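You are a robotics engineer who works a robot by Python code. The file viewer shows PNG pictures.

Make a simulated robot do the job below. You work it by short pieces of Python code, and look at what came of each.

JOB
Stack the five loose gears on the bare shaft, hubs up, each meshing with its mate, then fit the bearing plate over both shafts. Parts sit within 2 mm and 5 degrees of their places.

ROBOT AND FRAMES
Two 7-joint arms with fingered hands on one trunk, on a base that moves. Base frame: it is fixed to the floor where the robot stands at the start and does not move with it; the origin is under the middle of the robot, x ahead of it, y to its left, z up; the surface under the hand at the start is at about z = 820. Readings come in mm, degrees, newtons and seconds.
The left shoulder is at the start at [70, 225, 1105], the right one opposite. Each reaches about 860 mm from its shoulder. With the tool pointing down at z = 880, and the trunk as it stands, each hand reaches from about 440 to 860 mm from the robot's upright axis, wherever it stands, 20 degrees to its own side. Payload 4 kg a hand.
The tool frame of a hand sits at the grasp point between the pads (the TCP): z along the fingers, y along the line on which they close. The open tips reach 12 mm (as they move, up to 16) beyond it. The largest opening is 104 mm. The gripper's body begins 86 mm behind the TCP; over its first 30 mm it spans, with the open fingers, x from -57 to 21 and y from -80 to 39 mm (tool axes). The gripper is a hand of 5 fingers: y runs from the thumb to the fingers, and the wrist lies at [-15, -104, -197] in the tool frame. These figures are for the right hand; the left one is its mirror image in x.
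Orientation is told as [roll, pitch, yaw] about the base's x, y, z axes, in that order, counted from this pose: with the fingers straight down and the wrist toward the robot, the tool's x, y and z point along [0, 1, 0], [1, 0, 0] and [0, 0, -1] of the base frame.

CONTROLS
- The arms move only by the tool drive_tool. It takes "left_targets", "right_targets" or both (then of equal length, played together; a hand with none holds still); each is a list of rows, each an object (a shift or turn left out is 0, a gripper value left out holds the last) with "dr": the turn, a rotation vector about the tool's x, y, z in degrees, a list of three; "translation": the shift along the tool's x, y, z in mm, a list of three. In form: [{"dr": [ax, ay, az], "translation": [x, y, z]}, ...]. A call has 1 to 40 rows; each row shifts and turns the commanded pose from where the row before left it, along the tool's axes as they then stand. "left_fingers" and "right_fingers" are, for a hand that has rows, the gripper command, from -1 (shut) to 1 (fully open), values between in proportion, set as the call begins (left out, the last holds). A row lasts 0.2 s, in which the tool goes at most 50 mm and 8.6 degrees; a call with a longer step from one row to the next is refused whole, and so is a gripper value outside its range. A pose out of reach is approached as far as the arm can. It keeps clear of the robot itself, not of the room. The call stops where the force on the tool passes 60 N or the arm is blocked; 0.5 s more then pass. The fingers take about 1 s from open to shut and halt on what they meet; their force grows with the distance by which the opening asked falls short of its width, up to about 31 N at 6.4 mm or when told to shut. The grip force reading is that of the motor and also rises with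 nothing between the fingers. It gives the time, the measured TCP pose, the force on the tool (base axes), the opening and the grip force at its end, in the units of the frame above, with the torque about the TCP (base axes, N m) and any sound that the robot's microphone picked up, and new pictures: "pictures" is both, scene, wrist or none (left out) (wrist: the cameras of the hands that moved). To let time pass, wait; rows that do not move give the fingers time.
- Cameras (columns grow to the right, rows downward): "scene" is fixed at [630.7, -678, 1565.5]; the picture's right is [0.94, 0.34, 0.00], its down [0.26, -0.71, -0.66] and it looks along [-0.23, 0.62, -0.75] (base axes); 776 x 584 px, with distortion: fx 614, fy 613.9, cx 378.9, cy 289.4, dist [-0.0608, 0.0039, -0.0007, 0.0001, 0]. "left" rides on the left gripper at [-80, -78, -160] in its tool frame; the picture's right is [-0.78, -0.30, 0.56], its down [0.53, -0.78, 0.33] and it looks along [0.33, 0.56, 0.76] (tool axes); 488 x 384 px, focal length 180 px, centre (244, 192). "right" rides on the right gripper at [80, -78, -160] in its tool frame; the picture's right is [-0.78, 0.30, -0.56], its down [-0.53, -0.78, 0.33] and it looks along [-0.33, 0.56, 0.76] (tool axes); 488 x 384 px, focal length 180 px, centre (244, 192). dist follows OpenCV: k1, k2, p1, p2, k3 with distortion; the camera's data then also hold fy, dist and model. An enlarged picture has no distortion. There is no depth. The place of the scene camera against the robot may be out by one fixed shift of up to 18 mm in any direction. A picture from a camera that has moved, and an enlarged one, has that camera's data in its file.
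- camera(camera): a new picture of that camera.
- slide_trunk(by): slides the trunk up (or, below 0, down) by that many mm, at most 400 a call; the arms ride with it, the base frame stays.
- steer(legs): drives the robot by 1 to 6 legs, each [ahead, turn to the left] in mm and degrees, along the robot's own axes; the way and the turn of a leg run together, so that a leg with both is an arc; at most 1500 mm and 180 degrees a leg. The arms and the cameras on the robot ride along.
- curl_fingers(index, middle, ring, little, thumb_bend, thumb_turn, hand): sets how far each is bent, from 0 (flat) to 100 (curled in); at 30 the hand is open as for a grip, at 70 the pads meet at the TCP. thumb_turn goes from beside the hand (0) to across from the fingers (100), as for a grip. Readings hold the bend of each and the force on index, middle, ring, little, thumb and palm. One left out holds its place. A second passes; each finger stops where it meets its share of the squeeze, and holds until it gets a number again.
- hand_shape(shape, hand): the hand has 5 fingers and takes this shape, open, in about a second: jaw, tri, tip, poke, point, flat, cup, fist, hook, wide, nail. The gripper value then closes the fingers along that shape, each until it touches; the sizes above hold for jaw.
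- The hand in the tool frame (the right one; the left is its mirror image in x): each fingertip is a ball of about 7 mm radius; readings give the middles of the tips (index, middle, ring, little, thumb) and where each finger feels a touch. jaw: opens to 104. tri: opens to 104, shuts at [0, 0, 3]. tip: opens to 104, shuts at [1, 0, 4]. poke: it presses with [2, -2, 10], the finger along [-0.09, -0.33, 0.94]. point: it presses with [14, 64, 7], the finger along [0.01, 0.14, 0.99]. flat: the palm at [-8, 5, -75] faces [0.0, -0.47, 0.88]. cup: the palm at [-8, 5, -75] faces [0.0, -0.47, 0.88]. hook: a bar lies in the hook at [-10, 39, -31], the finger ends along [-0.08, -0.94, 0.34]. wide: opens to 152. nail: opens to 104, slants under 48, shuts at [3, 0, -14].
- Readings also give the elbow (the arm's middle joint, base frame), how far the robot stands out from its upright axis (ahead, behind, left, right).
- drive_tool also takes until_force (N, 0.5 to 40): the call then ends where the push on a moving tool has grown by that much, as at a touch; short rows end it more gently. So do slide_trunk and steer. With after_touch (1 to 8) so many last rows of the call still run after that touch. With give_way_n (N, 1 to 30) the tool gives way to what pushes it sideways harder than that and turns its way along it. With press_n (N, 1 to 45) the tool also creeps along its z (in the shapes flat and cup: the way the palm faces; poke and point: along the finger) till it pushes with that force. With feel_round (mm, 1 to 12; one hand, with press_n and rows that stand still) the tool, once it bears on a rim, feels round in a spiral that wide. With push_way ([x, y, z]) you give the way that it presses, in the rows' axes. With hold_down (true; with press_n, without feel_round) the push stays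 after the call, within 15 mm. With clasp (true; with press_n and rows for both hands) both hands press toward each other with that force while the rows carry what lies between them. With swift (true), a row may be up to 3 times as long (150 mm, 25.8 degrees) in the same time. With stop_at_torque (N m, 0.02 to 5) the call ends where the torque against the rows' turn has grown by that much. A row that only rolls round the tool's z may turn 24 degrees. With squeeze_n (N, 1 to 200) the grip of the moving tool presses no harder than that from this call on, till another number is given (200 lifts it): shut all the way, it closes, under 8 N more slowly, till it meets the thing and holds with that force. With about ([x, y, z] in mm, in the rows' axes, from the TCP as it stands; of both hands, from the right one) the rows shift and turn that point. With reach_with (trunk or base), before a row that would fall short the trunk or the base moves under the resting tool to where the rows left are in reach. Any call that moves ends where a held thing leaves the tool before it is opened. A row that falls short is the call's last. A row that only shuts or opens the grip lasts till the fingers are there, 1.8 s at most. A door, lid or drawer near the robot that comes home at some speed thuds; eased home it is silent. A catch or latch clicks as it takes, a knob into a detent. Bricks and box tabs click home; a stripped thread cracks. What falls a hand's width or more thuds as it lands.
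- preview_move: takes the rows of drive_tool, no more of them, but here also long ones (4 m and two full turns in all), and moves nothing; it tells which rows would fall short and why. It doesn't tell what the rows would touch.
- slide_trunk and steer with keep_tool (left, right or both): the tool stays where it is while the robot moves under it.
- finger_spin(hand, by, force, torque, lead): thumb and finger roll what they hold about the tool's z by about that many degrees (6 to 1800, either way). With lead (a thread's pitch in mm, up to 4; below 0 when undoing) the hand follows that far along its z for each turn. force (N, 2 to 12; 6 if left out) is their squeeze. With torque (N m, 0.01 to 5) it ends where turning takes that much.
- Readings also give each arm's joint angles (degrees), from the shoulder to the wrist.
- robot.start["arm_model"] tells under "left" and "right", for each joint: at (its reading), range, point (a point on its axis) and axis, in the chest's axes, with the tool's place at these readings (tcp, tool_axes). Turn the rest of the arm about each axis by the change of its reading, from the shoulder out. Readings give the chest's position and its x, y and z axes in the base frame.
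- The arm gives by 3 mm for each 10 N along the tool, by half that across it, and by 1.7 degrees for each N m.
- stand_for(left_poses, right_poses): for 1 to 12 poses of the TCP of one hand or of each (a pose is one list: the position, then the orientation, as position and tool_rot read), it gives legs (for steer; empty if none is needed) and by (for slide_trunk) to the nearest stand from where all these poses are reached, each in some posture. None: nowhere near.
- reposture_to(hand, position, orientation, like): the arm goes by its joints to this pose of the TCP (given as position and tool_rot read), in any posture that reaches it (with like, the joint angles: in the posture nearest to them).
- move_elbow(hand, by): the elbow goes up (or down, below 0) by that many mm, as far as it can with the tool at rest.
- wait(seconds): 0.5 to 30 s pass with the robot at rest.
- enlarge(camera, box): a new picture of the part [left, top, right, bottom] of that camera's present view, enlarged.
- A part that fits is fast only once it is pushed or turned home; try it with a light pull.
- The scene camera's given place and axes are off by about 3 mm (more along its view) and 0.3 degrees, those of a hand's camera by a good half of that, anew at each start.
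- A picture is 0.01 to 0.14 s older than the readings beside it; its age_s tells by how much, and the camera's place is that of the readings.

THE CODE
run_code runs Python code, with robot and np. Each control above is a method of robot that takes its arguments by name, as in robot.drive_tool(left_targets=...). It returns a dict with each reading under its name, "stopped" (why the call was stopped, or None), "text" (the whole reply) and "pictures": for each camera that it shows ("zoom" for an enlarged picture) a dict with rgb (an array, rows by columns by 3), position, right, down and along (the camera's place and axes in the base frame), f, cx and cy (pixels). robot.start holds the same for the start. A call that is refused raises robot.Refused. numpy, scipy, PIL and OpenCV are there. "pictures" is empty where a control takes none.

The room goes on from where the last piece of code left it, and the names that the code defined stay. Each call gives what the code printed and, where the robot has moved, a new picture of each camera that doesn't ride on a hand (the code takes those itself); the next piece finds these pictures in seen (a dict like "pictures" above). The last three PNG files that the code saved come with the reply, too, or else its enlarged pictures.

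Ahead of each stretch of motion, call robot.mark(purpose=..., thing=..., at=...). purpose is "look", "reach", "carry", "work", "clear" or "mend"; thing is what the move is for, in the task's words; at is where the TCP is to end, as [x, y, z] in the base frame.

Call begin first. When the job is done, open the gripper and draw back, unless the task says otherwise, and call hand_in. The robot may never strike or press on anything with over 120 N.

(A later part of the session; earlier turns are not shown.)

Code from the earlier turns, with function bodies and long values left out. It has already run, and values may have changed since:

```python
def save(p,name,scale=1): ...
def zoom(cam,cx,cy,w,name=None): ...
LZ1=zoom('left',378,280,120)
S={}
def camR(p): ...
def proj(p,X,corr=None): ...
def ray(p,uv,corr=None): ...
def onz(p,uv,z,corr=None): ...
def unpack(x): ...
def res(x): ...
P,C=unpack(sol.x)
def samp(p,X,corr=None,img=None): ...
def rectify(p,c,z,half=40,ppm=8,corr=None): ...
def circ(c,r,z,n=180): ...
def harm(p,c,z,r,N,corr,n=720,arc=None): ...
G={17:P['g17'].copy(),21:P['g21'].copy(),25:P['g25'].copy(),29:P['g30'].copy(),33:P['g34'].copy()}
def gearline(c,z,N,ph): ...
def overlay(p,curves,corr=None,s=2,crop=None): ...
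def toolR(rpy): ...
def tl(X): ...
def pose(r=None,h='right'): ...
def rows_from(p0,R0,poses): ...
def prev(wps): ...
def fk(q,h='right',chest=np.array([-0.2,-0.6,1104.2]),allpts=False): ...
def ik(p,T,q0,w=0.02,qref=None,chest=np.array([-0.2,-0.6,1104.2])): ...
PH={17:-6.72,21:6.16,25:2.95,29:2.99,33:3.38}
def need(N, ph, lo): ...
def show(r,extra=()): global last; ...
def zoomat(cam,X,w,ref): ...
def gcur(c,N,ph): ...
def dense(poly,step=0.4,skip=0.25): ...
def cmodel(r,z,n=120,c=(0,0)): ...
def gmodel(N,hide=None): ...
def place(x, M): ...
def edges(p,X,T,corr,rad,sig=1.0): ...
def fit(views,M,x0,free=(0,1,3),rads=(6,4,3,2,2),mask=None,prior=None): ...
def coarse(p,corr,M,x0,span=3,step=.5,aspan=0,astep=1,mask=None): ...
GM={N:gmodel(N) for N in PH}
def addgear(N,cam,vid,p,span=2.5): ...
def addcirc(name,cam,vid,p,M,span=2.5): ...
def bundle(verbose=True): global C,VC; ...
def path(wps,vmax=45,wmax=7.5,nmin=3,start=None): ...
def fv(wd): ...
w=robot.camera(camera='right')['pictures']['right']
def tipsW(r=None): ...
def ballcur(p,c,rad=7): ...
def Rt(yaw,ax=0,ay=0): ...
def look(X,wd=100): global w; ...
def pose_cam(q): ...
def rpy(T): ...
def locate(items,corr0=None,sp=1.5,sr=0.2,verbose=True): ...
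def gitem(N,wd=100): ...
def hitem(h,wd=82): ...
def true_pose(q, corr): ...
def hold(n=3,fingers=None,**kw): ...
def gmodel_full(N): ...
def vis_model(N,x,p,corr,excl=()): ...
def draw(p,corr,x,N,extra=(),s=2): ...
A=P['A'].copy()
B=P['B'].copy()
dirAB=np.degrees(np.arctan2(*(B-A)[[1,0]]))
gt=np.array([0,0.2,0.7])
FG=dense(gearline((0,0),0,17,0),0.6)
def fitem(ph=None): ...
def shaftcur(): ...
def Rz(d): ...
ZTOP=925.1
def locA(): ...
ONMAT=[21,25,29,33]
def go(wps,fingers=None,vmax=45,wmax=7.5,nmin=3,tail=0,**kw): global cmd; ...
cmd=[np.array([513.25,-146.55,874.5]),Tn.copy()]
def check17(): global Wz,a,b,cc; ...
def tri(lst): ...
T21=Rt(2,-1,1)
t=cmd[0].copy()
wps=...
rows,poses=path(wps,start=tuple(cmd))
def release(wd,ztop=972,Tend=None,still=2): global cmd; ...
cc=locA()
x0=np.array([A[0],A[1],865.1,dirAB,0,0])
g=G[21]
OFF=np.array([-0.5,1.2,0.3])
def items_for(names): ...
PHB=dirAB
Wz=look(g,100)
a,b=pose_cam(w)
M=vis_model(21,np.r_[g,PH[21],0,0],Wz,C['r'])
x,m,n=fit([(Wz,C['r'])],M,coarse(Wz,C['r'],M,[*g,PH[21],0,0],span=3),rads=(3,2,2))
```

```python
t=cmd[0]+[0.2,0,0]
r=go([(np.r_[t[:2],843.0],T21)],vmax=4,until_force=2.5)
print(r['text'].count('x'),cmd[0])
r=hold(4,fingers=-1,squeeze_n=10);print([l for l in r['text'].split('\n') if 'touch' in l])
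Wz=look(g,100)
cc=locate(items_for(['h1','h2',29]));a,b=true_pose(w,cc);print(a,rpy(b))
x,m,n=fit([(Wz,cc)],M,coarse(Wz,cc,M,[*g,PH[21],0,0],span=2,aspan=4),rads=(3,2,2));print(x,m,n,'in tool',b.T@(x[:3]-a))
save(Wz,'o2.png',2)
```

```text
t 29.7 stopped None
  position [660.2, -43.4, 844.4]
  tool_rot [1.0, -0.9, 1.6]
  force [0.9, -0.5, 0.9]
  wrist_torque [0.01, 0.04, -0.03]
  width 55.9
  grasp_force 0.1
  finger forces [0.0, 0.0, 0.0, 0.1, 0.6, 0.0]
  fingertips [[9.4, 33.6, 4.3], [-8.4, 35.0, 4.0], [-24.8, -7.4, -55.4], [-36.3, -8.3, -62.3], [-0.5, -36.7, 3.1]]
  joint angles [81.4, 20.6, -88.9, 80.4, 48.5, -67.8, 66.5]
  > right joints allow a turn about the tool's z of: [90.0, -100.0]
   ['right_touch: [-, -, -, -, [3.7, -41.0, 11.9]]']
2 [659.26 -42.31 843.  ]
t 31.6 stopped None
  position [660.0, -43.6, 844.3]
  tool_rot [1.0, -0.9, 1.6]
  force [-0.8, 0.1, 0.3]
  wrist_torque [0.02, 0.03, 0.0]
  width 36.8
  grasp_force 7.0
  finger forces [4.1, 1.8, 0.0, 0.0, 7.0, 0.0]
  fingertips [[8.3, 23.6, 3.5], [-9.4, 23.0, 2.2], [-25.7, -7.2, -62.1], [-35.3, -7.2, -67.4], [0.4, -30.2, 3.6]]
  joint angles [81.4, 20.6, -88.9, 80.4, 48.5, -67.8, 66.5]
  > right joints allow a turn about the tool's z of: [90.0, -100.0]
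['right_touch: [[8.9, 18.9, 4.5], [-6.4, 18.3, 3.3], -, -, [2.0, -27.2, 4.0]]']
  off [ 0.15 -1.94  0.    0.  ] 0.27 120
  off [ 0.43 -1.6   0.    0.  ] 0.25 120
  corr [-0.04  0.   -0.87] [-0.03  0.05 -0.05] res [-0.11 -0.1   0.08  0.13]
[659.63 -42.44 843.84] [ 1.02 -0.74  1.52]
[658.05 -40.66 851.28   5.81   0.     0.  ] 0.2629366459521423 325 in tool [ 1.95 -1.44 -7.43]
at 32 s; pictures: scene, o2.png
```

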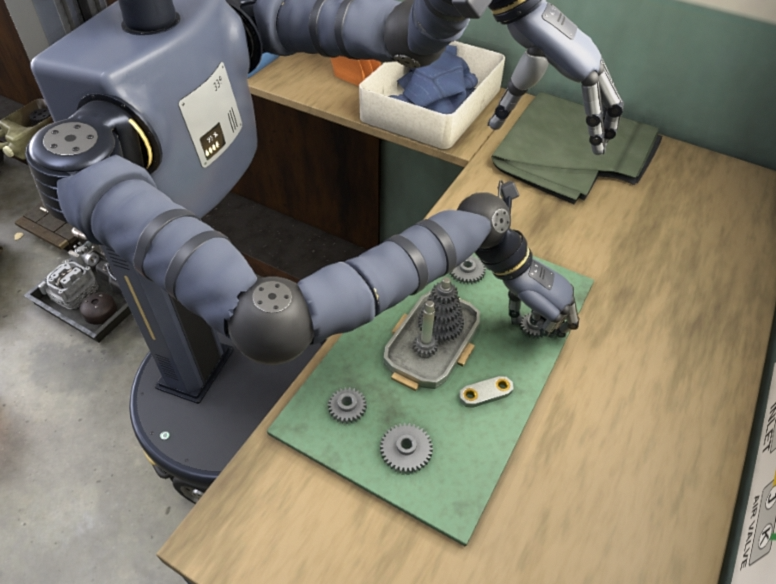

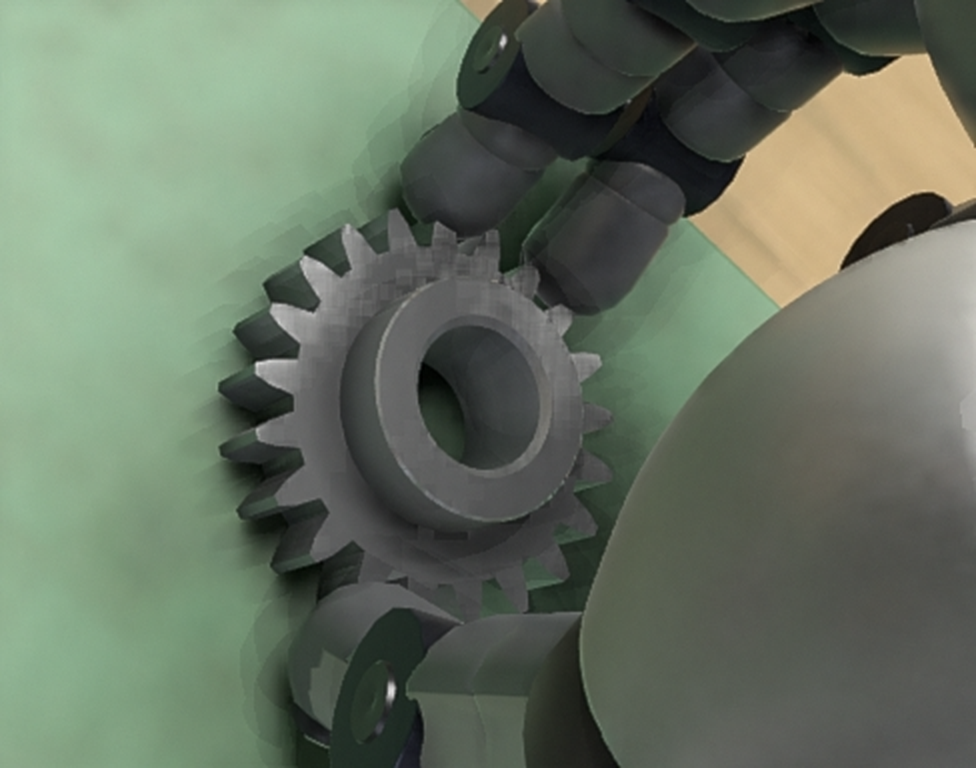

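```python
def carry(N,x,a,b,via,lo):
    """x: the gear's seen pose; a,b: the hand's seen pose. Brings the gear's underside 8 mm over the shaft."""
    global gt,phrel
    gt=b.T@(x[:3]-a)
    dy=need(N,x[3],lo);print('turn',dy)
    Tn=Rz(dy)@cmd[1];T0=cmd[1].copy()
    t=np.array([A[0],A[1],A[2]+8+17])-Tn@gt-OFFA
    robot.mark(purpose='carry',thing=f'{N}-tooth gear to the bare shaft',at=[float(t[0]),float(t[1]),float(t[2]-8-99.9+17*(N-17)/4)])
    wps=[(cmd[0]+[0,0,25],T0)]+[(v[:3],Rz(dy*v[3])@T0) for v in via]+[(t,Tn)]
    return go(wps,vmax=40)
OFFA=np.array([0.6,0.5,0.3])
def held(N,ph,crop=100,free=(0,1,3),aspan=4):
    global cc,a,b,Wz,x
    Wz=look(cmd[0]+cmd[1]@gt-[0,0,8],crop)
    cc=locate(items_for([n for n in ONMAT if n!=33 and n!=N]+['B']+[h for h in HOLES]));a,b=true_pose(w,cc);print('hand',a,rpy(b),'cmd',cmd[0],rpy(cmd[1]))
    Wb={k:v for k,v in Wz.items() if not isinstance(k,tuple)};Wb['rgb']=(255*(Wz['rgb']/255.)**0.7).astype(np.uint8)
    x0=np.r_[a+b@gt,ph,0,0];M=vis_model(N,x0,Wb,cc)
    x,m,n=fit([(Wb,cc)],M,coarse(Wb,cc,M,x0,span=2,aspan=aspan),free=free,rads=(3,2,2))
    print('gear',x,round(m,2),n,'in tool',b.T@(x[:3]-a),'to A',A[:2]-x[:2],'turn',need(N,x[3],-180/N))
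    x6,m,n=fit([(Wb,cc)],M,x,free=range(6),rads=(3,2,2,2));print('6dof',x6,round(m,2),n,'in tool',b.T@(x6[:3]-a))
    save(Wb,'o2.png',2);save(draw(Wb,cc,x,N,shaftcur()[:2]+[gearline(B,ZTOP-68+17*(N-17)/4,50-N,PHB+180+180/(50-N))]),'o1.png')
    return x,x6
HOLES=['h2']
r=carry(21,x,a,b,[(645,-54,935,.25),(598,-88,972,.65)],-20)
x,x6=held(21,dirAB)
```

```text
turn -11.481582643196237
t 32.8 stopped stopped in row 4 (right hand): the held thing left the tool; the commanded pose is now the measured one
  position [659.7, -44.8, 886.0]
  tool_rot [1.1, -1.1, 1.6]
  force [0.5, 0.8, -1.2]
  wrist_torque [0.01, 0.02, 0.0]
  width 17.9
  grasp_force 0.0
  finger forces [0.1, 0.0, 0.0, 0.1, 0.0, 0.1]
  fingertips [[8.8, 13.7, 2.8], [-9.1, 15.4, 3.5], [-24.7, -7.8, -55.3], [-35.5, -9.0, -61.8], [0.3, -18.9, 2.7]]
  joint angles [84.6, 21.6, -86.7, 82.7, 51.3, -71.4, 65.2]
  > right joints allow a turn about the tool's z of: [90.0, -100.0]
  > stopped in row 4 (right hand): the held thing left the tool; the commanded pose is now the measured one
   []
  !! stopped, cmd [657.49 -43.79 885.8 ]
  off [ 0.29 -1.7   0.   -0.03] 0.32 210
  off [-0.11 -1.48  0.    0.  ] 0.25 120
  corr [-0.12  1.44  0.56] [-0.04  0.08 -0.  ] res [-0.06  0.    0.03 -0.07]
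hand [657.65 -41.99 886.68] [ 1.06 -1.08  1.64] cmd [657.49 -43.79 885.8 ] [ 1.   -1.    1.94]
gear [654.54 -41.07 894.11  83.99   0.     0.  ] 0.39 103 in tool [ 1.15 -2.94 -7.47] to A [-140.18 -104.13] turn -3.9431403846421915
6dof [654.67 -41.17 893.75  84.31   0.79  -0.78] 0.35 101 in tool [ 1.04 -2.82 -7.11]
at 33 s; pictures: scene, o2.png, o1.png
```

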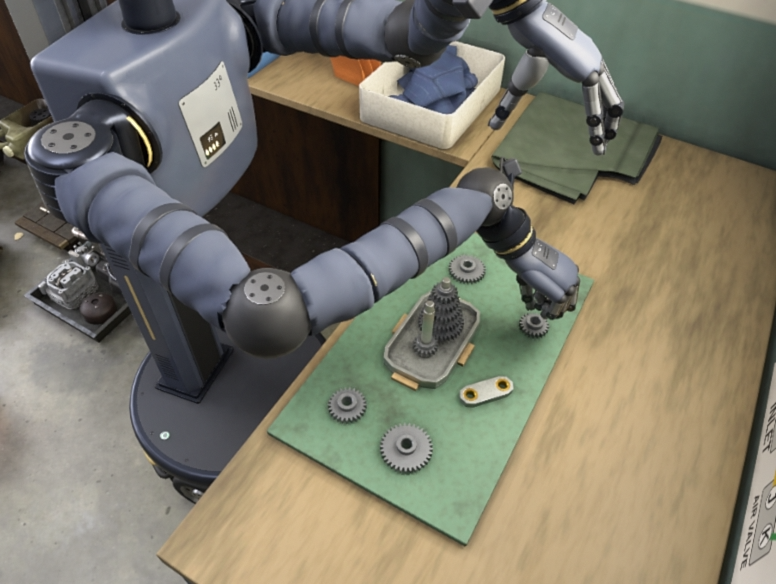

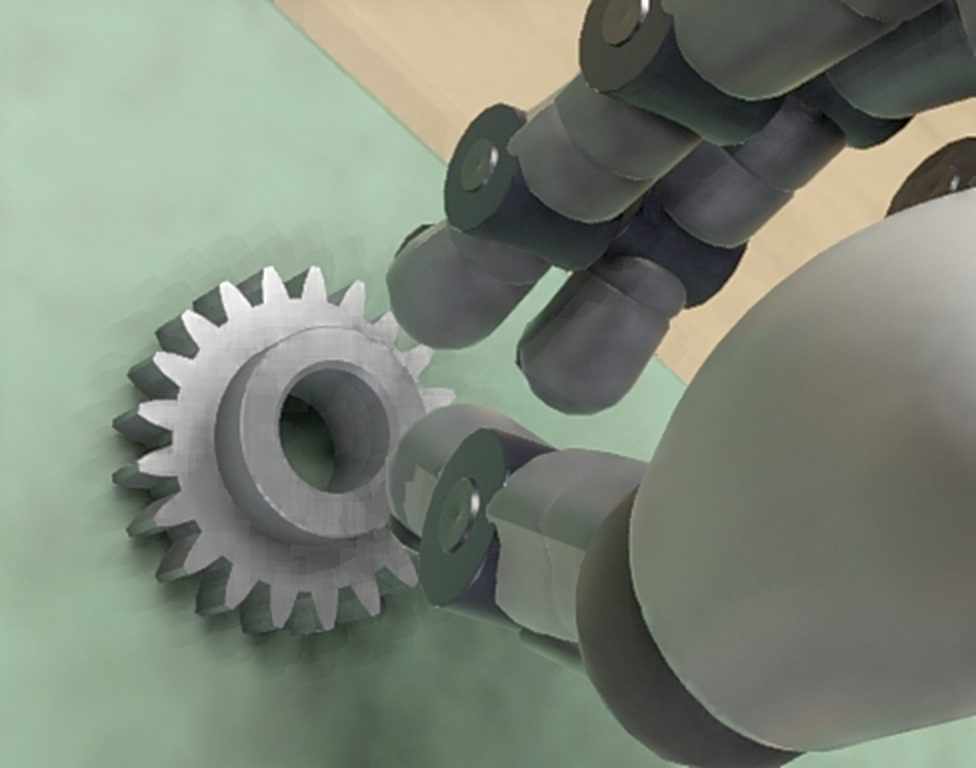

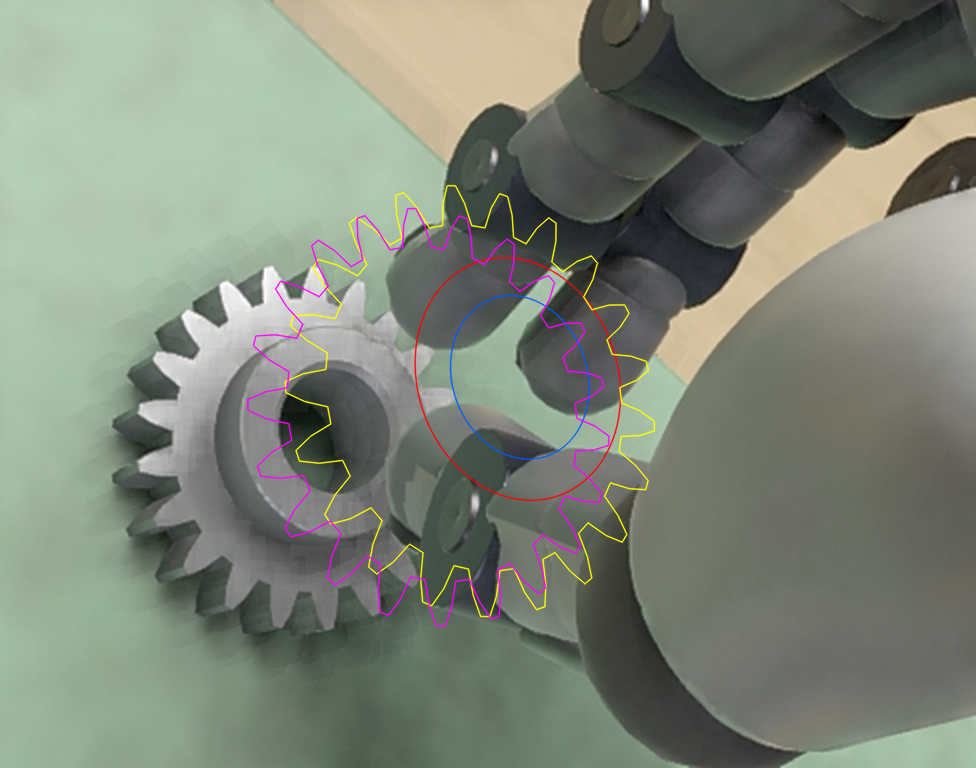

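```python
M=vis_model(21,np.r_[G[21],PH[21],0,0],Wz,cc)
x,m,n=fit([(Wz,cc)],M,coarse(Wz,cc,M,[*G[21],PH[21],0,0],span=3,aspan=8),rads=(3,2,2));print(x,m,n,need(21,x[3],-20))
Sz=zoomat('scene',G[21],130,seen['scene']);print(fit([(Sz,C['s'])],GM[21],x,rads=(3,2,2)))
G[21]=x[:3].copy();PH[21]=x[3];g=G[21]
cmd=[np.array([657.6,-43.0,886.3]),Rt(1.7,-1,1)]
T21=Rt(1.7,1.5,3)
robot.mark(purpose='mend',thing='21-tooth gear, new grip',at=[float(g[0]),float(g[1]),843])
t=np.array([g[0]+0.3,g[1]-1.8,0])
r=go([(t+[0,0,872],T21),(t+[0,0,850],T21)],fingers=fv(50),vmax=12,nmin=5)
r=go([(t+[0,0,838],T21)],vmax=2,until_force=5)
Wz=look(g,100);save(Wz,'o2.png',2)
cc=locate(items_for(['h1','h2',29]));a,b=true_pose(w,cc);print(a,rpy(b))
x,m,n=fit([(Wz,cc)],M,coarse(Wz,cc,M,[*g,PH[21],0,0],span=2,aspan=2),rads=(3,2,2));print(x,m,n,'in tool',b.T@(x[:3]-a))
```

```text
[657.32 -40.69 851.28   6.12   0.     0.  ] 0.2433693797232354 336 -11.79132914387893
(array([657.21, -40.85, 851.28,   6.06,   0.  ,   0.  ]), np.float64(0.15540007926739274), 375)
t 34.9 stopped None
  position [658.7, -44.4, 849.4]
  tool_rot [3.0, 1.6, 1.7]
  force [-0.4, 0.3, 0.8]
  wrist_torque [-0.03, 0.04, -0.03]
  width 49.1
  grasp_force 0.0
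  finger forces [0.0, 0.0, 0.0, 0.0, 0.1, 0.0]
  fingertips [[8.7, 32.1, 5.0], [-8.4, 32.3, 3.9], [-25.6, -7.6, -55.1], [-35.5, -9.0, -61.8], [-0.3, -32.6, 4.4]]
  joint angles [80.8, 21.2, -86.5, 79.7, 51.7, -68.1, 64.0]
  > right joints allow a turn about the tool's z of: [90.0, -100.0]
   []
t 36.7 stopped stopped in row 7 (right hand): the force on the tool changed by as much as was asked; the commanded pose now lies on the row's line, as far along as the tool got
  position [658.4, -43.8, 845.4]
  tool_rot [3.0, 1.1, 1.7]
  force [-0.5, -1.3, 0.7]
  wrist_torque [0.0, -0.06, 0.0]
  width 50.2
  grasp_force 0.0
  finger forces [0.0, 1.0, 0.0, 0.1, 0.0, 0.0]
  fingertips [[8.8, 31.6, 4.0], [-8.1, 31.9, 4.1], [-25.6, -7.6, -55.1], [-35.5, -9.0, -61.8], [-0.3, -32.6, 4.4]]
  joint angles [80.2, 21.2, -86.6, 79.8, 50.6, -67.6, 64.4]
  > right joints allow a turn about the tool's z of: [80.0, -100.0]
  > stopped in row 7 (right hand): the force on the tool changed by as much as was asked; the commanded pose now lies on the row's line, as far along as the tool got
   ['right_touch: [-, [-12.1, 31.3, 12.9], -, -, -]']
  !! stopped, cmd [657.62 -42.49 845.4 ]
  off [ 0.09 -1.81  0.    0.  ] 0.26 120
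  off [ 0.34 -1.66  0.    0.  ] 0.27 120
  off [ 0.51 -1.07  0.   -0.06] 0.49 156
  corr [-0.45  0.79  0.03] [-0.08  0.13  0.01] res [-0.04 -0.51  0.13  0.53 -0.08 -0.  ]
[657.53 -42.62 844.91] [3.07 1.06 1.64]
[657.32 -40.7  851.28   6.11   0.     0.  ] 0.2407015353888464 365 in tool [ 2.27 -0.27 -6.25]
at 37 s; pictures: scene, o2.png
```

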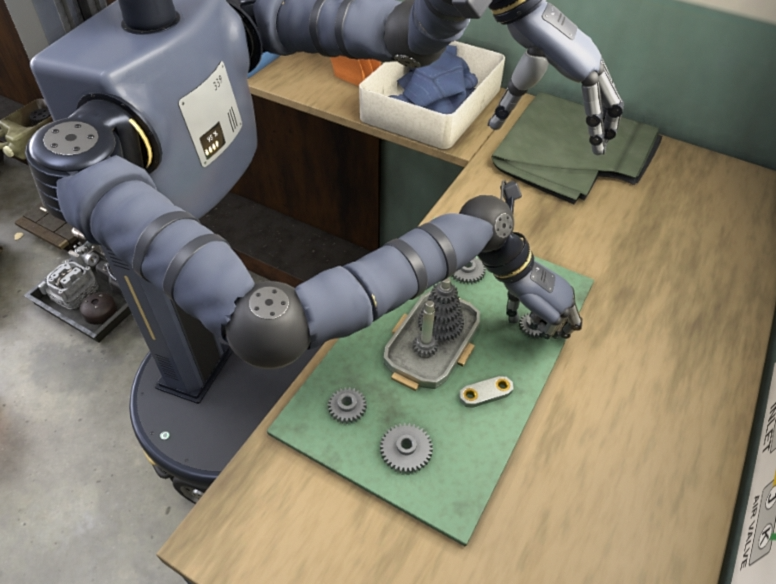

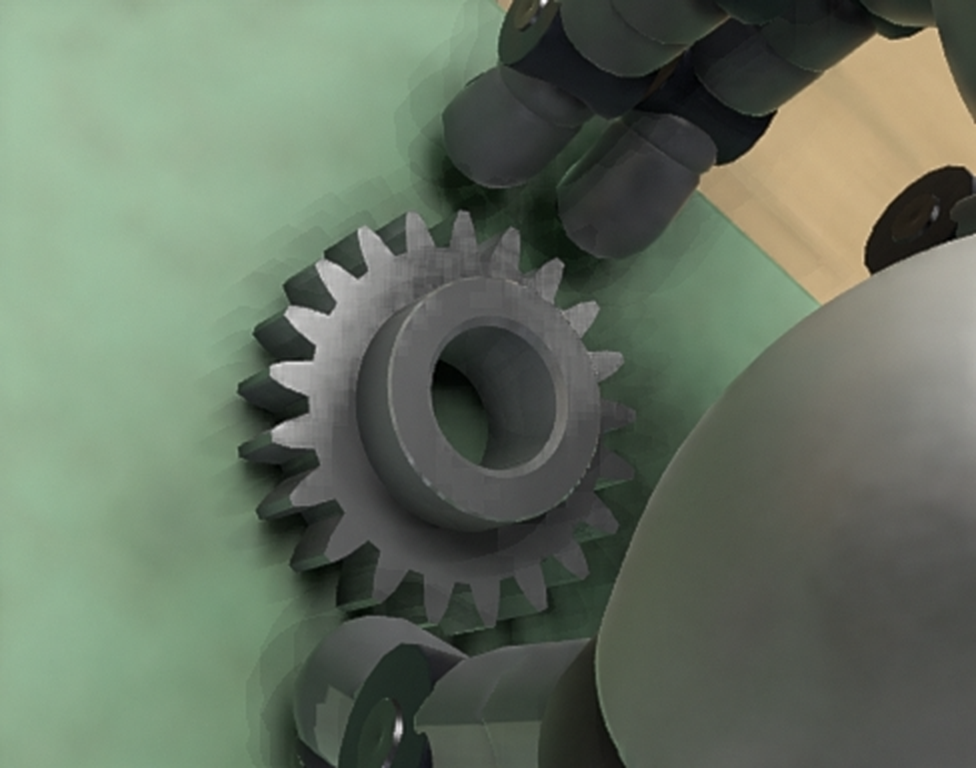

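```python
T21=Rt(1.7,0.4,1)
r=go([(cmd[0]+[0,0.8,0],T21)],nmin=2,tail=3,press_n=5)
r=hold(4,fingers=-1,squeeze_n=10,press_n=5);print([l for l in r['text'].split('\n') if 'touch' in l])
Wz=look(g,100);save(Wz,'o2.png',2)
cc=locate(items_for(['h1','h2',29]));a,b=true_pose(w,cc);print(a,rpy(b))
x,m,n=fit([(Wz,cc)],M,coarse(Wz,cc,M,[*g,PH[21],0,0],span=2,aspan=4),rads=(3,2,2));print(x,m,n,'in tool',b.T@(x[:3]-a))
```

```text
t 37.8 stopped None
  position [659.4, -43.8, 844.3]
  tool_rot [1.2, 0.1, 1.3]
  force [0.4, -1.4, 5.4]
  wrist_torque [-0.03, -0.15, 0.01]
  width 50.2
  grasp_force 0.1
  finger forces [1.5, 3.0, 0.0, 0.0, 0.0, 0.0]
  fingertips [[8.8, 31.6, 4.0], [-9.6, 32.0, 3.6], [-25.6, -7.6, -55.1], [-35.5, -9.0, -61.8], [-0.3, -32.6, 4.4]]
  joint angles [80.4, 20.3, -87.4, 80.0, 48.7, -68.9, 65.7]
  > right joints allow a turn about the tool's z of: [80.0, -100.0]
   ['right_touch: [[8.3, 33.3, 11.7], [-12.8, 30.4, 12.6], -, -, -]']
t 39.5 stopped None
  position [659.9, -42.9, 844.3]
  tool_rot [1.1, -0.1, 1.2]
  force [2.5, -0.2, 4.0]
  wrist_torque [-0.08, -0.15, 0.03]
  width 42.3
  grasp_force 0.0
  finger forces [0.0, 4.9, 0.0, 0.0, 0.0, 0.1]
  fingertips [[8.0, 27.5, 3.1], [-7.5, 25.5, 4.3], [-25.6, -7.6, -55.1], [-35.5, -9.0, -61.8], [0.3, -31.9, 2.8]]
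  joint angles [80.4, 20.3, -87.4, 79.9, 48.5, -68.8, 65.6]
  > right joints allow a turn about the tool's z of: [80.0, -100.0]
['right_touch: [-, [-11.7, 25.0, 11.8], -, -, -]']
  off [ 1.27 -3.03  0.    0.  ] 0.27 120
  off [ 1.62 -2.84  0.    0.  ] 0.26 120
  corr [-0.82  0.85 -1.  ] [ 0.05  0.1  -0.04] res [ 0.13  0.01 -0.23  0.02]
[658.74 -42.24 844.34] [ 1.25 -0.03  1.19]
[658.5  -41.09 851.28   5.97   0.     0.  ] 0.2219700424865315 358 in tool [ 1.3  -0.22 -6.91]
at 40 s; pictures: scene, o2.png
```

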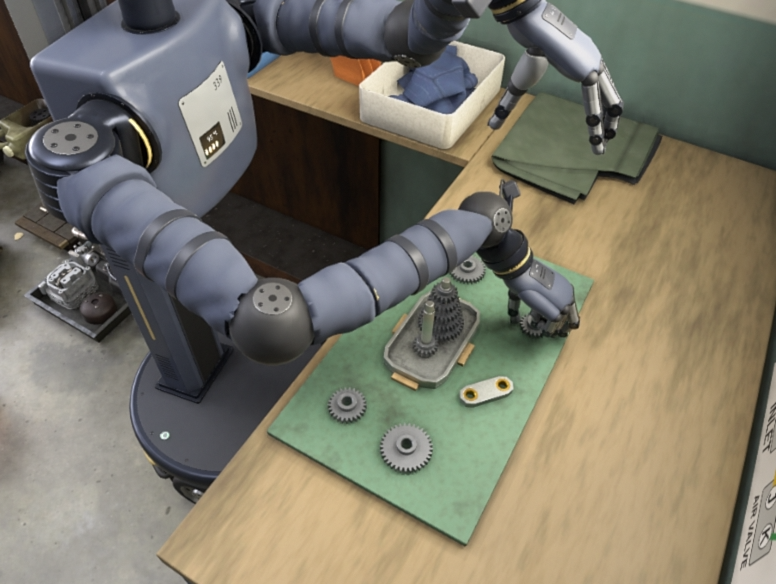

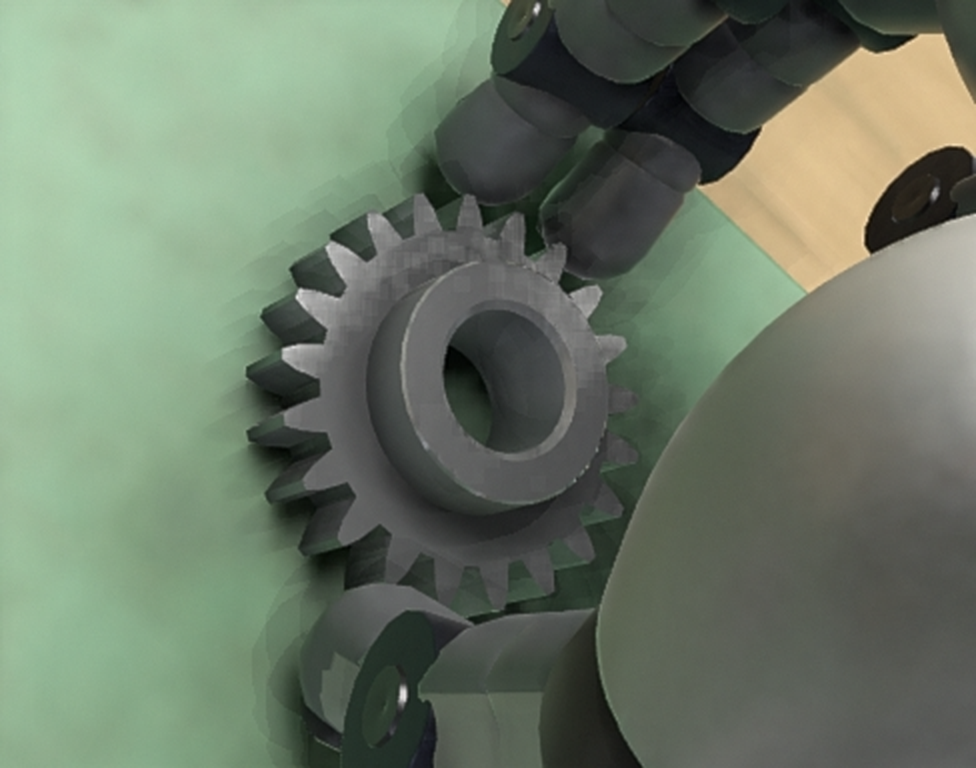

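```python
T21=Rt(1.7,-0.8,0)
r=go([(cmd[0]+[0,0,-0.5],T21)],nmin=2,tail=5,press_n=5,fingers=-1,squeeze_n=12)
Wz=look(g,100);save(Wz,'o2.png',2)
cc=locate(items_for(['h1','h2',29]));a,b=true_pose(w,cc);print(a,rpy(b))
x,m,n=fit([(Wz,cc)],M,coarse(Wz,cc,M,[*g,PH[21],0,0],span=2,aspan=4),rads=(3,2,2));print(x,m,n,'in tool',b.T@(x[:3]-a))
```

```text
t 41.3 stopped None
  position [658.0, -42.1, 843.4]
  tool_rot [0.2, -0.3, 1.3]
  force [-0.1, 0.1, 5.2]
  wrist_torque [0.03, 0.1, 0.01]
  width 37.3
  grasp_force 12.6
  finger forces [6.1, 5.9, 0.1, 0.0, 14.4, 0.0]
  fingertips [[8.5, 25.3, 4.5], [-9.3, 23.0, 4.5], [-25.4, -4.8, -65.1], [-36.9, -6.0, -70.0], [-0.1, -28.5, 2.9]]
  joint angles [80.5, 20.2, -87.8, 80.6, 47.7, -69.5, 66.1]
  > right joints allow a turn about the tool's z of: [90.0, -100.0]
   ['right_touch: [[9.7, 20.7, 4.4], [-8.3, 19.0, 3.8], -, -, [1.9, -25.7, 4.5]]']
  off [1.46 0.51 0.   0.  ] 0.25 120
  off [1.51 0.53 0.   0.  ] 0.25 120
  corr [-1.06 -0.67 -0.2 ] [ 0.08 -0.01 -0.02] res [ 0.   -0.11  0.    0.19]
[656.3  -42.12 843.55] [ 0.32 -0.36  1.28]
[656.32 -39.69 851.28   4.92   0.     0.  ] 0.22514488470878335 330 in tool [ 2.47  0.13 -7.72]
at 41 s; pictures: scene, o2.png
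```

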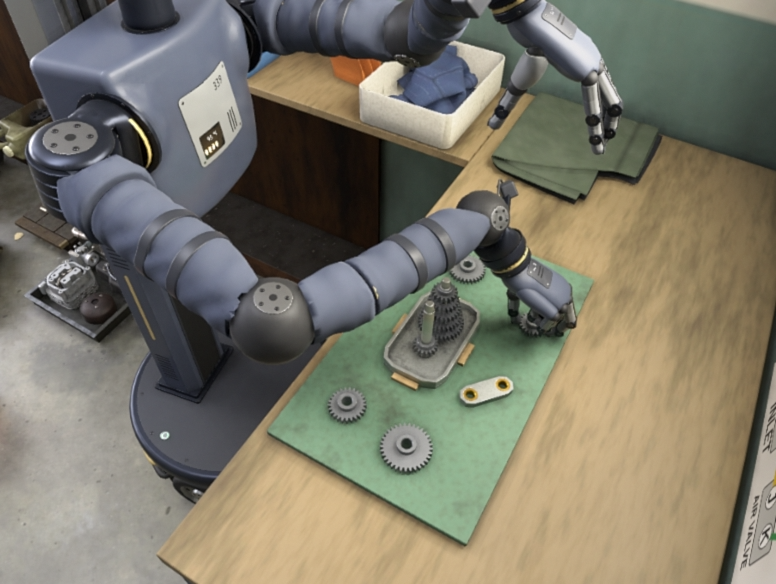

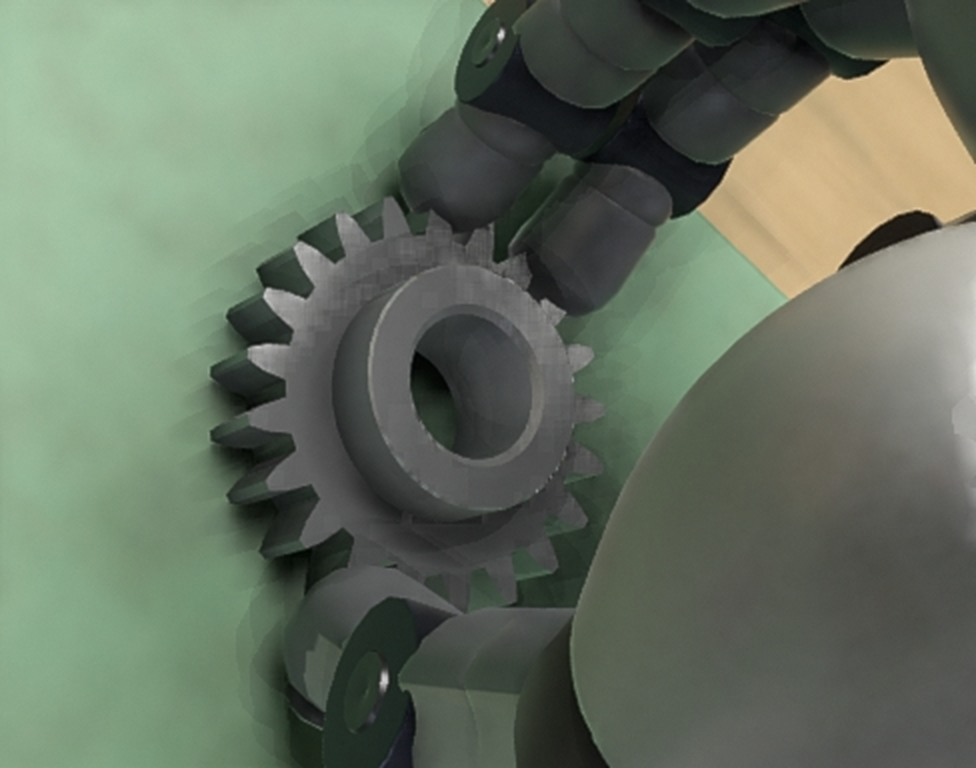

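```python
cmd=[np.array([657.3,-42.4,842.2]),T21.copy()]
gt=b.T@(x[:3]-a)
robot.mark(purpose='carry',thing='21-tooth gear to the bare shaft',at=[514,-147,874])
r=go([(cmd[0]+[0,0,20],T21)],vmax=5)
ONMAT=[25,29,33];HOLES=['h1','h2']
x,x6=held(21,4.9)
```

```text
t 42.8 stopped stopped in row 5 (right hand): the held thing left the tool; the commanded pose is now the measured one
  position [660.0, -42.3, 859.1]
  tool_rot [0.2, -0.4, 1.3]
  force [-0.5, 0.2, 0.3]
  wrist_torque [0.02, 0.02, 0.01]
  width 17.6
  grasp_force 0.0
  finger forces [0.0, 0.0, 0.1, 0.0, 0.3, 0.0]
  fingertips [[9.2, 15.8, 4.1], [-8.9, 11.8, 3.2], [-25.5, -7.0, -56.2], [-35.8, -8.7, -61.9], [-0.1, -17.8, 2.4]]
  joint angles [81.6, 20.4, -86.7, 81.1, 48.6, -70.9, 65.3]
  > right joints allow a turn about the tool's z of: [90.0, -100.0]
  > stopped in row 5 (right hand): the held thing left the tool; the commanded pose is now the measured one
   []
  !! stopped, cmd [657.3 -42.4 859.1]
  off [ 0.96 -1.87  0.    0.05] 0.48 176
  off [ 0.84 -0.88  0.    0.  ] 0.25 120
  off [ 0.78 -0.91  0.    0.  ] 0.24 120
  corr [-0.67  1.63  0.89] [ 0.03  0.03 -0.07] res [-0.12 -0.08  0.07 -0.45  0.08  0.57]
hand [657.14 -42.06 859.53] [ 0.31 -0.42  1.27] cmd [657.3 -42.4 859.1] [ 0.  -0.8  1.7]
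gear [658.01 -40.51 867.26   0.72   0.     0.  ] 0.32 110 in tool [ 1.58  0.97 -7.72] to A [-143.65 -104.7 ] turn -6.39164487265092
6dof [657.48 -40.13 868.24   1.4    1.41  -0.1 ] 0.27 106 in tool [ 1.97  0.45 -8.7 ]
at 43 s; pictures: scene, o2.png, o1.png
```

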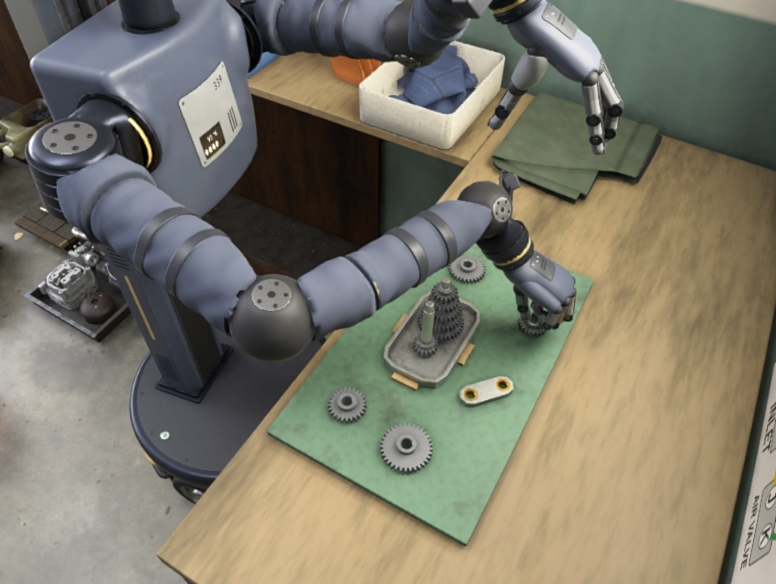

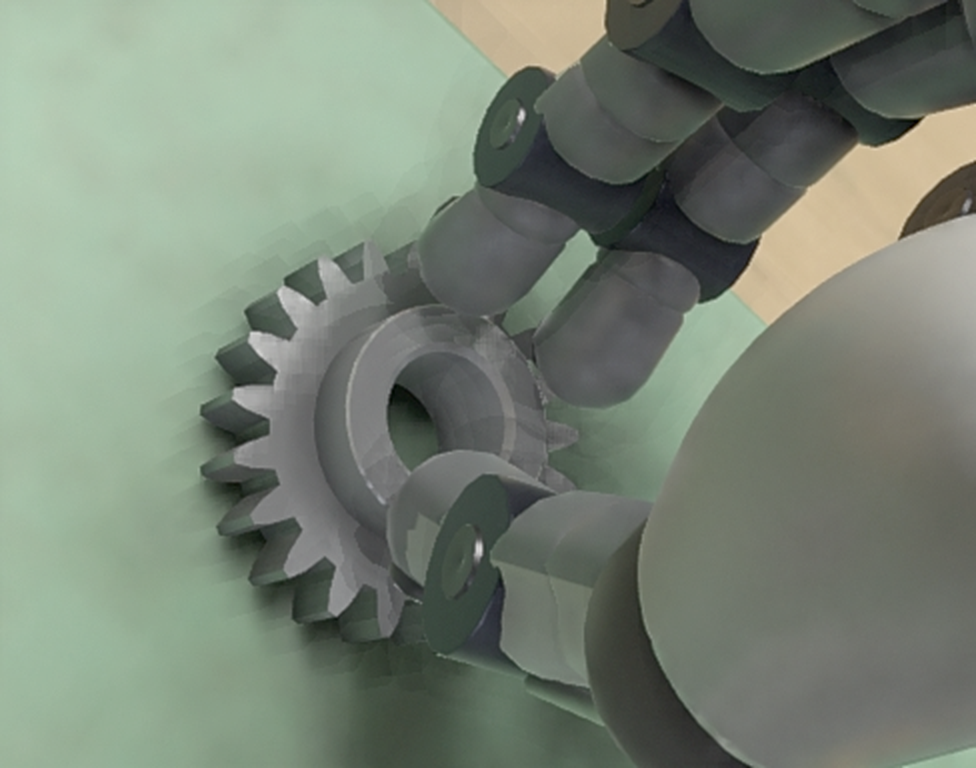

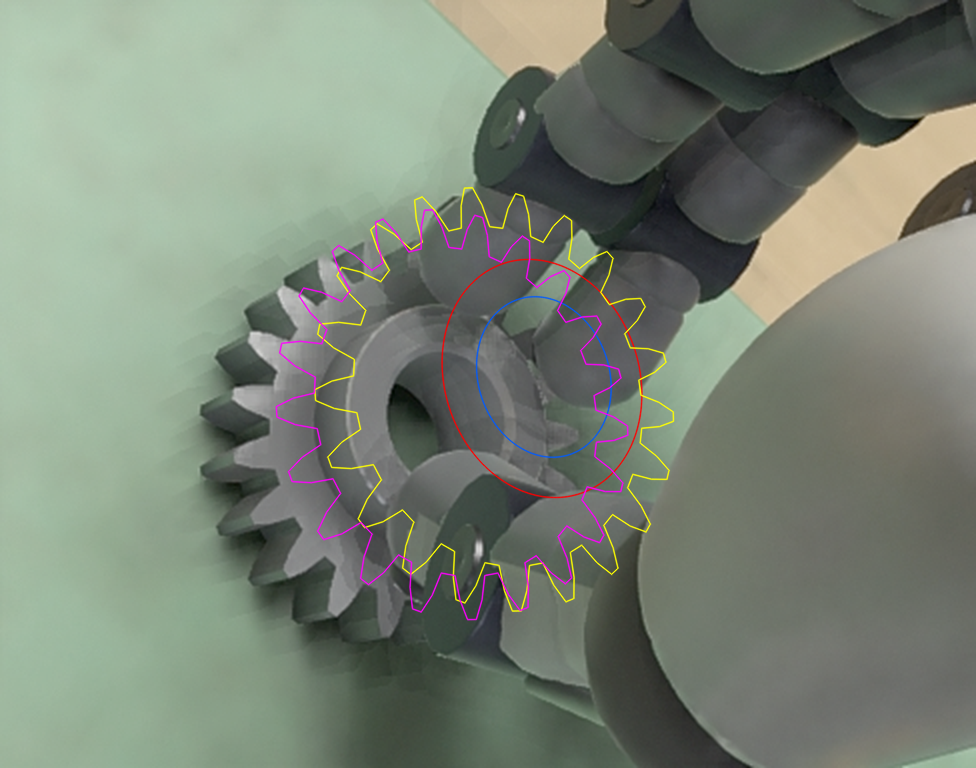

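```python
M=vis_model(21,np.r_[G[21],PH[21],0,0],Wz,cc)
x,m,n=fit([(Wz,cc)],M,coarse(Wz,cc,M,[*G[21],PH[21],0,0],span=3,aspan=8),rads=(3,2,2));print(x,m,n,need(21,x[3],-20))
G[21]=x[:3].copy();PH[21]=x[3];g=G[21]
robot.mark(purpose='mend',thing='21-tooth gear, nail pinch on the hub',at=[float(g[0]),float(g[1]),845])
cmd=[np.array([657.6,-42.4,859.1]),T21.copy()]
T21=Rt(1.7,0,0)
r=go([(np.array([g[0]+0.3,g[1]-2.5,868]),T21)],vmax=6,nmin=2)
r=robot.hand_shape(shape='nail',hand='right');show(r,('bend',))
r=hold(3,fingers=fv(36),squeeze_n=200);print(r['right_bend'])
Wz=look(cmd[0]+[0,0,5],100);save(Wz,'o2.png',2)
Sz=zoomat('scene',cmd[0],130,seen['scene']);save(Sz,'o1.png',1.5)
```

```text
[655.7  -39.39 851.28   5.96   0.     0.  ] 0.193520242442472 250 -11.63280718024983
t 43.9 stopped None
  position [657.4, -41.7, 869.4]
  tool_rot [0.0, 0.1, 1.3]
  force [0.2, -0.7, 0.2]
  wrist_torque [-0.02, -0.04, 0.02]
  width 0.0
  grasp_force 0.0
  finger forces [0.0, 0.0, 0.0, 0.0, 0.0, 0.0]
  fingertips [[8.8, 4.6, 3.1], [-9.5, 4.8, 3.9], [-24.7, -6.9, -56.5], [-35.4, -9.3, -62.5], [-0.2, -9.6, 3.2]]
  joint angles [82.4, 20.2, -86.1, 81.1, 49.8, -72.2, 64.6]
  > right joints allow a turn about the tool's z of: [90.0, -100.0]
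   []
t 44.8 stopped None
  position [657.5, -41.7, 869.3]
  tool_rot [0.0, 0.1, 1.3]
  force [0.2, -0.2, 0.3]
  wrist_torque [0.0, 0.0, -0.01]
  width 94.8
  grasp_force 0.0
  finger forces [0.0, 0.1, 0.1, 0.1, 0.0, 0.0]
  fingertips [[2.9, 54.1, 4.7], [-8.9, -5.5, -43.8], [-24.0, -6.9, -55.4], [-35.8, -8.0, -61.6], [0.4, -55.3, 3.2]]
  joint angles [82.4, 20.2, -86.1, 81.1, 49.8, -72.2, 64.6]
  bend [33.0, 92.0, 95.0, 96.0, 34.0, 100.0]
t 47.1 stopped None
  position [657.5, -41.7, 869.3]
  tool_rot [0.0, 0.1, 1.3]
  force [-0.6, 0.3, 0.3]
  wrist_torque [0.01, -0.01, 0.0]
  width 36.7
  grasp_force 0.1
  finger forces [0.1, 0.0, 0.0, 0.0, 0.0, 0.0]
  fingertips [[1.6, 26.2, -13.9], [-9.1, -3.8, -46.7], [-25.0, -6.7, -55.6], [-35.9, -6.8, -60.9], [0.9, -25.1, -14.6]]
  joint angles [82.4, 20.2, -86.1, 81.1, 49.8, -72.2, 64.6]
  > right joints allow a turn about the tool's z of: [90.0, -100.0]
[67.0, 93.0, 95.0, 96.0, 46.0, 100.0]
at 47 s; pictures: scene, o2.png, o1.png
```

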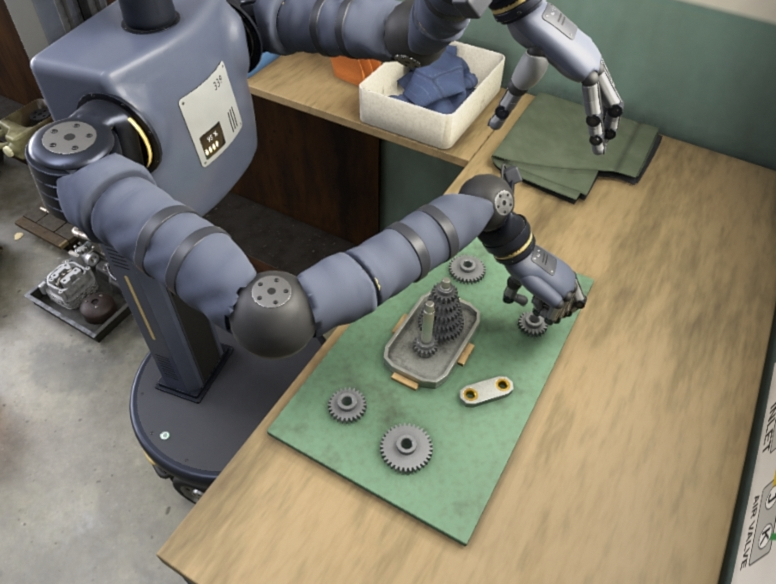

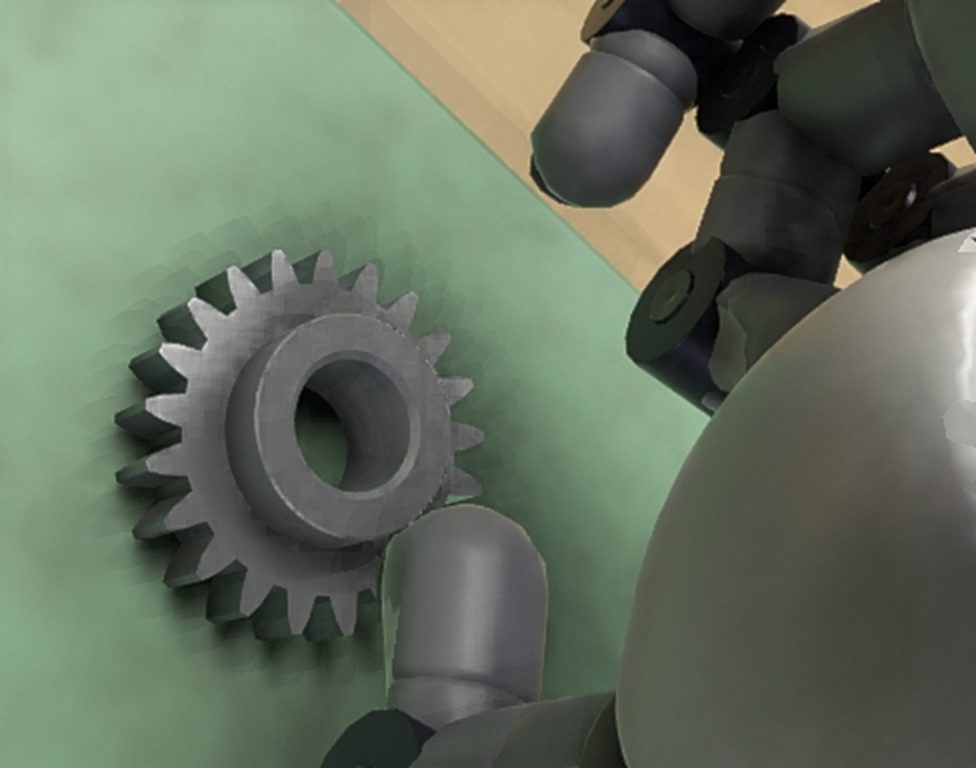

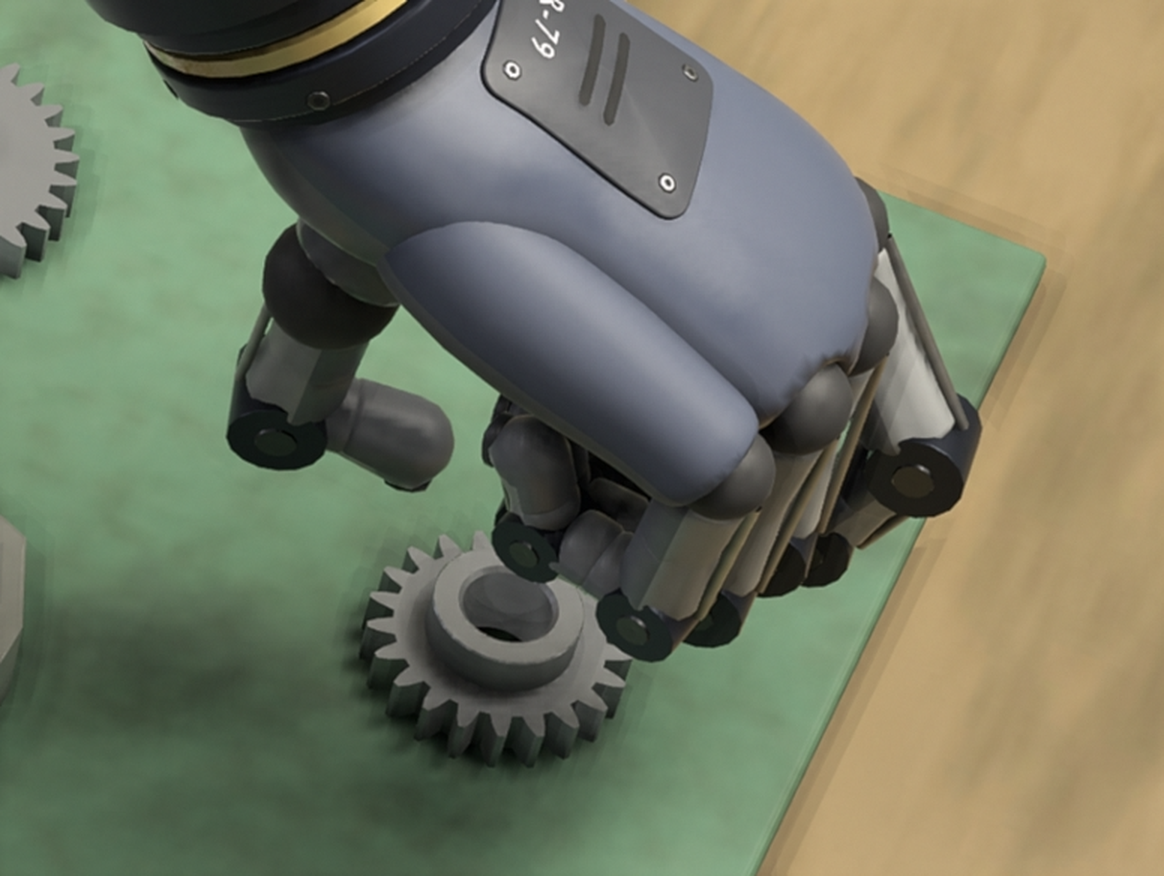

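```python
robot.mark(purpose='mend',thing='21-tooth gear, three fingers on the hub',at=[float(g[0]),float(g[1]),852])
r=robot.hand_shape(shape='tri',hand='right');show(r,('bend',))
T21=Rt(1.7,-1,0)
t=np.array([g[0]-0.2,g[1]-1.0,0])
r=go([(t+[0,0,866],T21)],fingers=fv(31),nmin=2,tail=2)
Wz=look(g,100)
cc=locate(items_for(['h1','h2',29]));a,b=true_pose(w,cc);print(a,rpy(b))
x,m,n=fit([(Wz,cc)],M,coarse(Wz,cc,M,[*g,PH[21],0,0],span=2,aspan=2),rads=(3,2,2));print(x,m,n,'in tool',b.T@(x[:3]-a))
save(Wz,'o2.png',2)
```

```text
t 48.0 stopped None
  position [657.5, -41.7, 869.3]
  tool_rot [0.0, 0.1, 1.3]
  force [0.7, 0.0, 0.8]
  wrist_torque [-0.04, 0.02, -0.02]
  width 96.0
  grasp_force 0.0
  finger forces [0.1, 0.0, 0.1, 0.1, 0.0, 0.0]
  fingertips [[7.7, 58.0, 2.6], [-8.6, 51.4, 4.2], [-25.0, -6.7, -55.6], [-35.9, -6.8, -60.9], [1.2, -57.8, 1.0]]
  joint angles [82.4, 20.2, -86.1, 81.1, 49.8, -72.2, 64.6]
  bend [30.0, 35.0, 95.0, 96.0, 34.0, 97.0]
t 49.6 stopped None
  position [656.8, -41.8, 865.7]
  tool_rot [0.1, -0.5, 1.3]
  force [0.6, -0.1, 1.0]
  wrist_torque [0.02, -0.03, -0.01]
  width 35.3
  grasp_force 0.0
  finger forces [0.0, 0.0, 0.1, 0.1, 0.1, 0.1]
  fingertips [[8.1, 24.0, 3.5], [-9.0, 24.4, 4.3], [-25.0, -6.7, -55.6], [-35.9, -6.8, -60.9], [0.3, -25.9, 3.5]]
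  joint angles [82.0, 20.2, -86.3, 81.5, 49.0, -71.9, 65.3]
  > right joints allow a turn about the tool's z of: [90.0, -100.0]
   []
  off [ 0.48 -0.07  0.    0.  ] 0.26 120
  off [0.63 0.03 0.   0.  ] 0.25 120
  off [0.62 0.27 0.   0.07] 0.56 187
  corr [-0.6  -0.35 -0.08] [-0.02  0.04  0.01] res [-0.09 -0.4   0.16  0.45 -0.04  0.01]
[655.51 -39.64 865.95] [ 0.24 -0.42  1.27]
[655.1  -38.71 851.28   7.14   0.     0.  ] 0.20925342095982985 321 in tool [ 0.88 -0.49 14.67]
at 50 s; pictures: scene, o2.png
```

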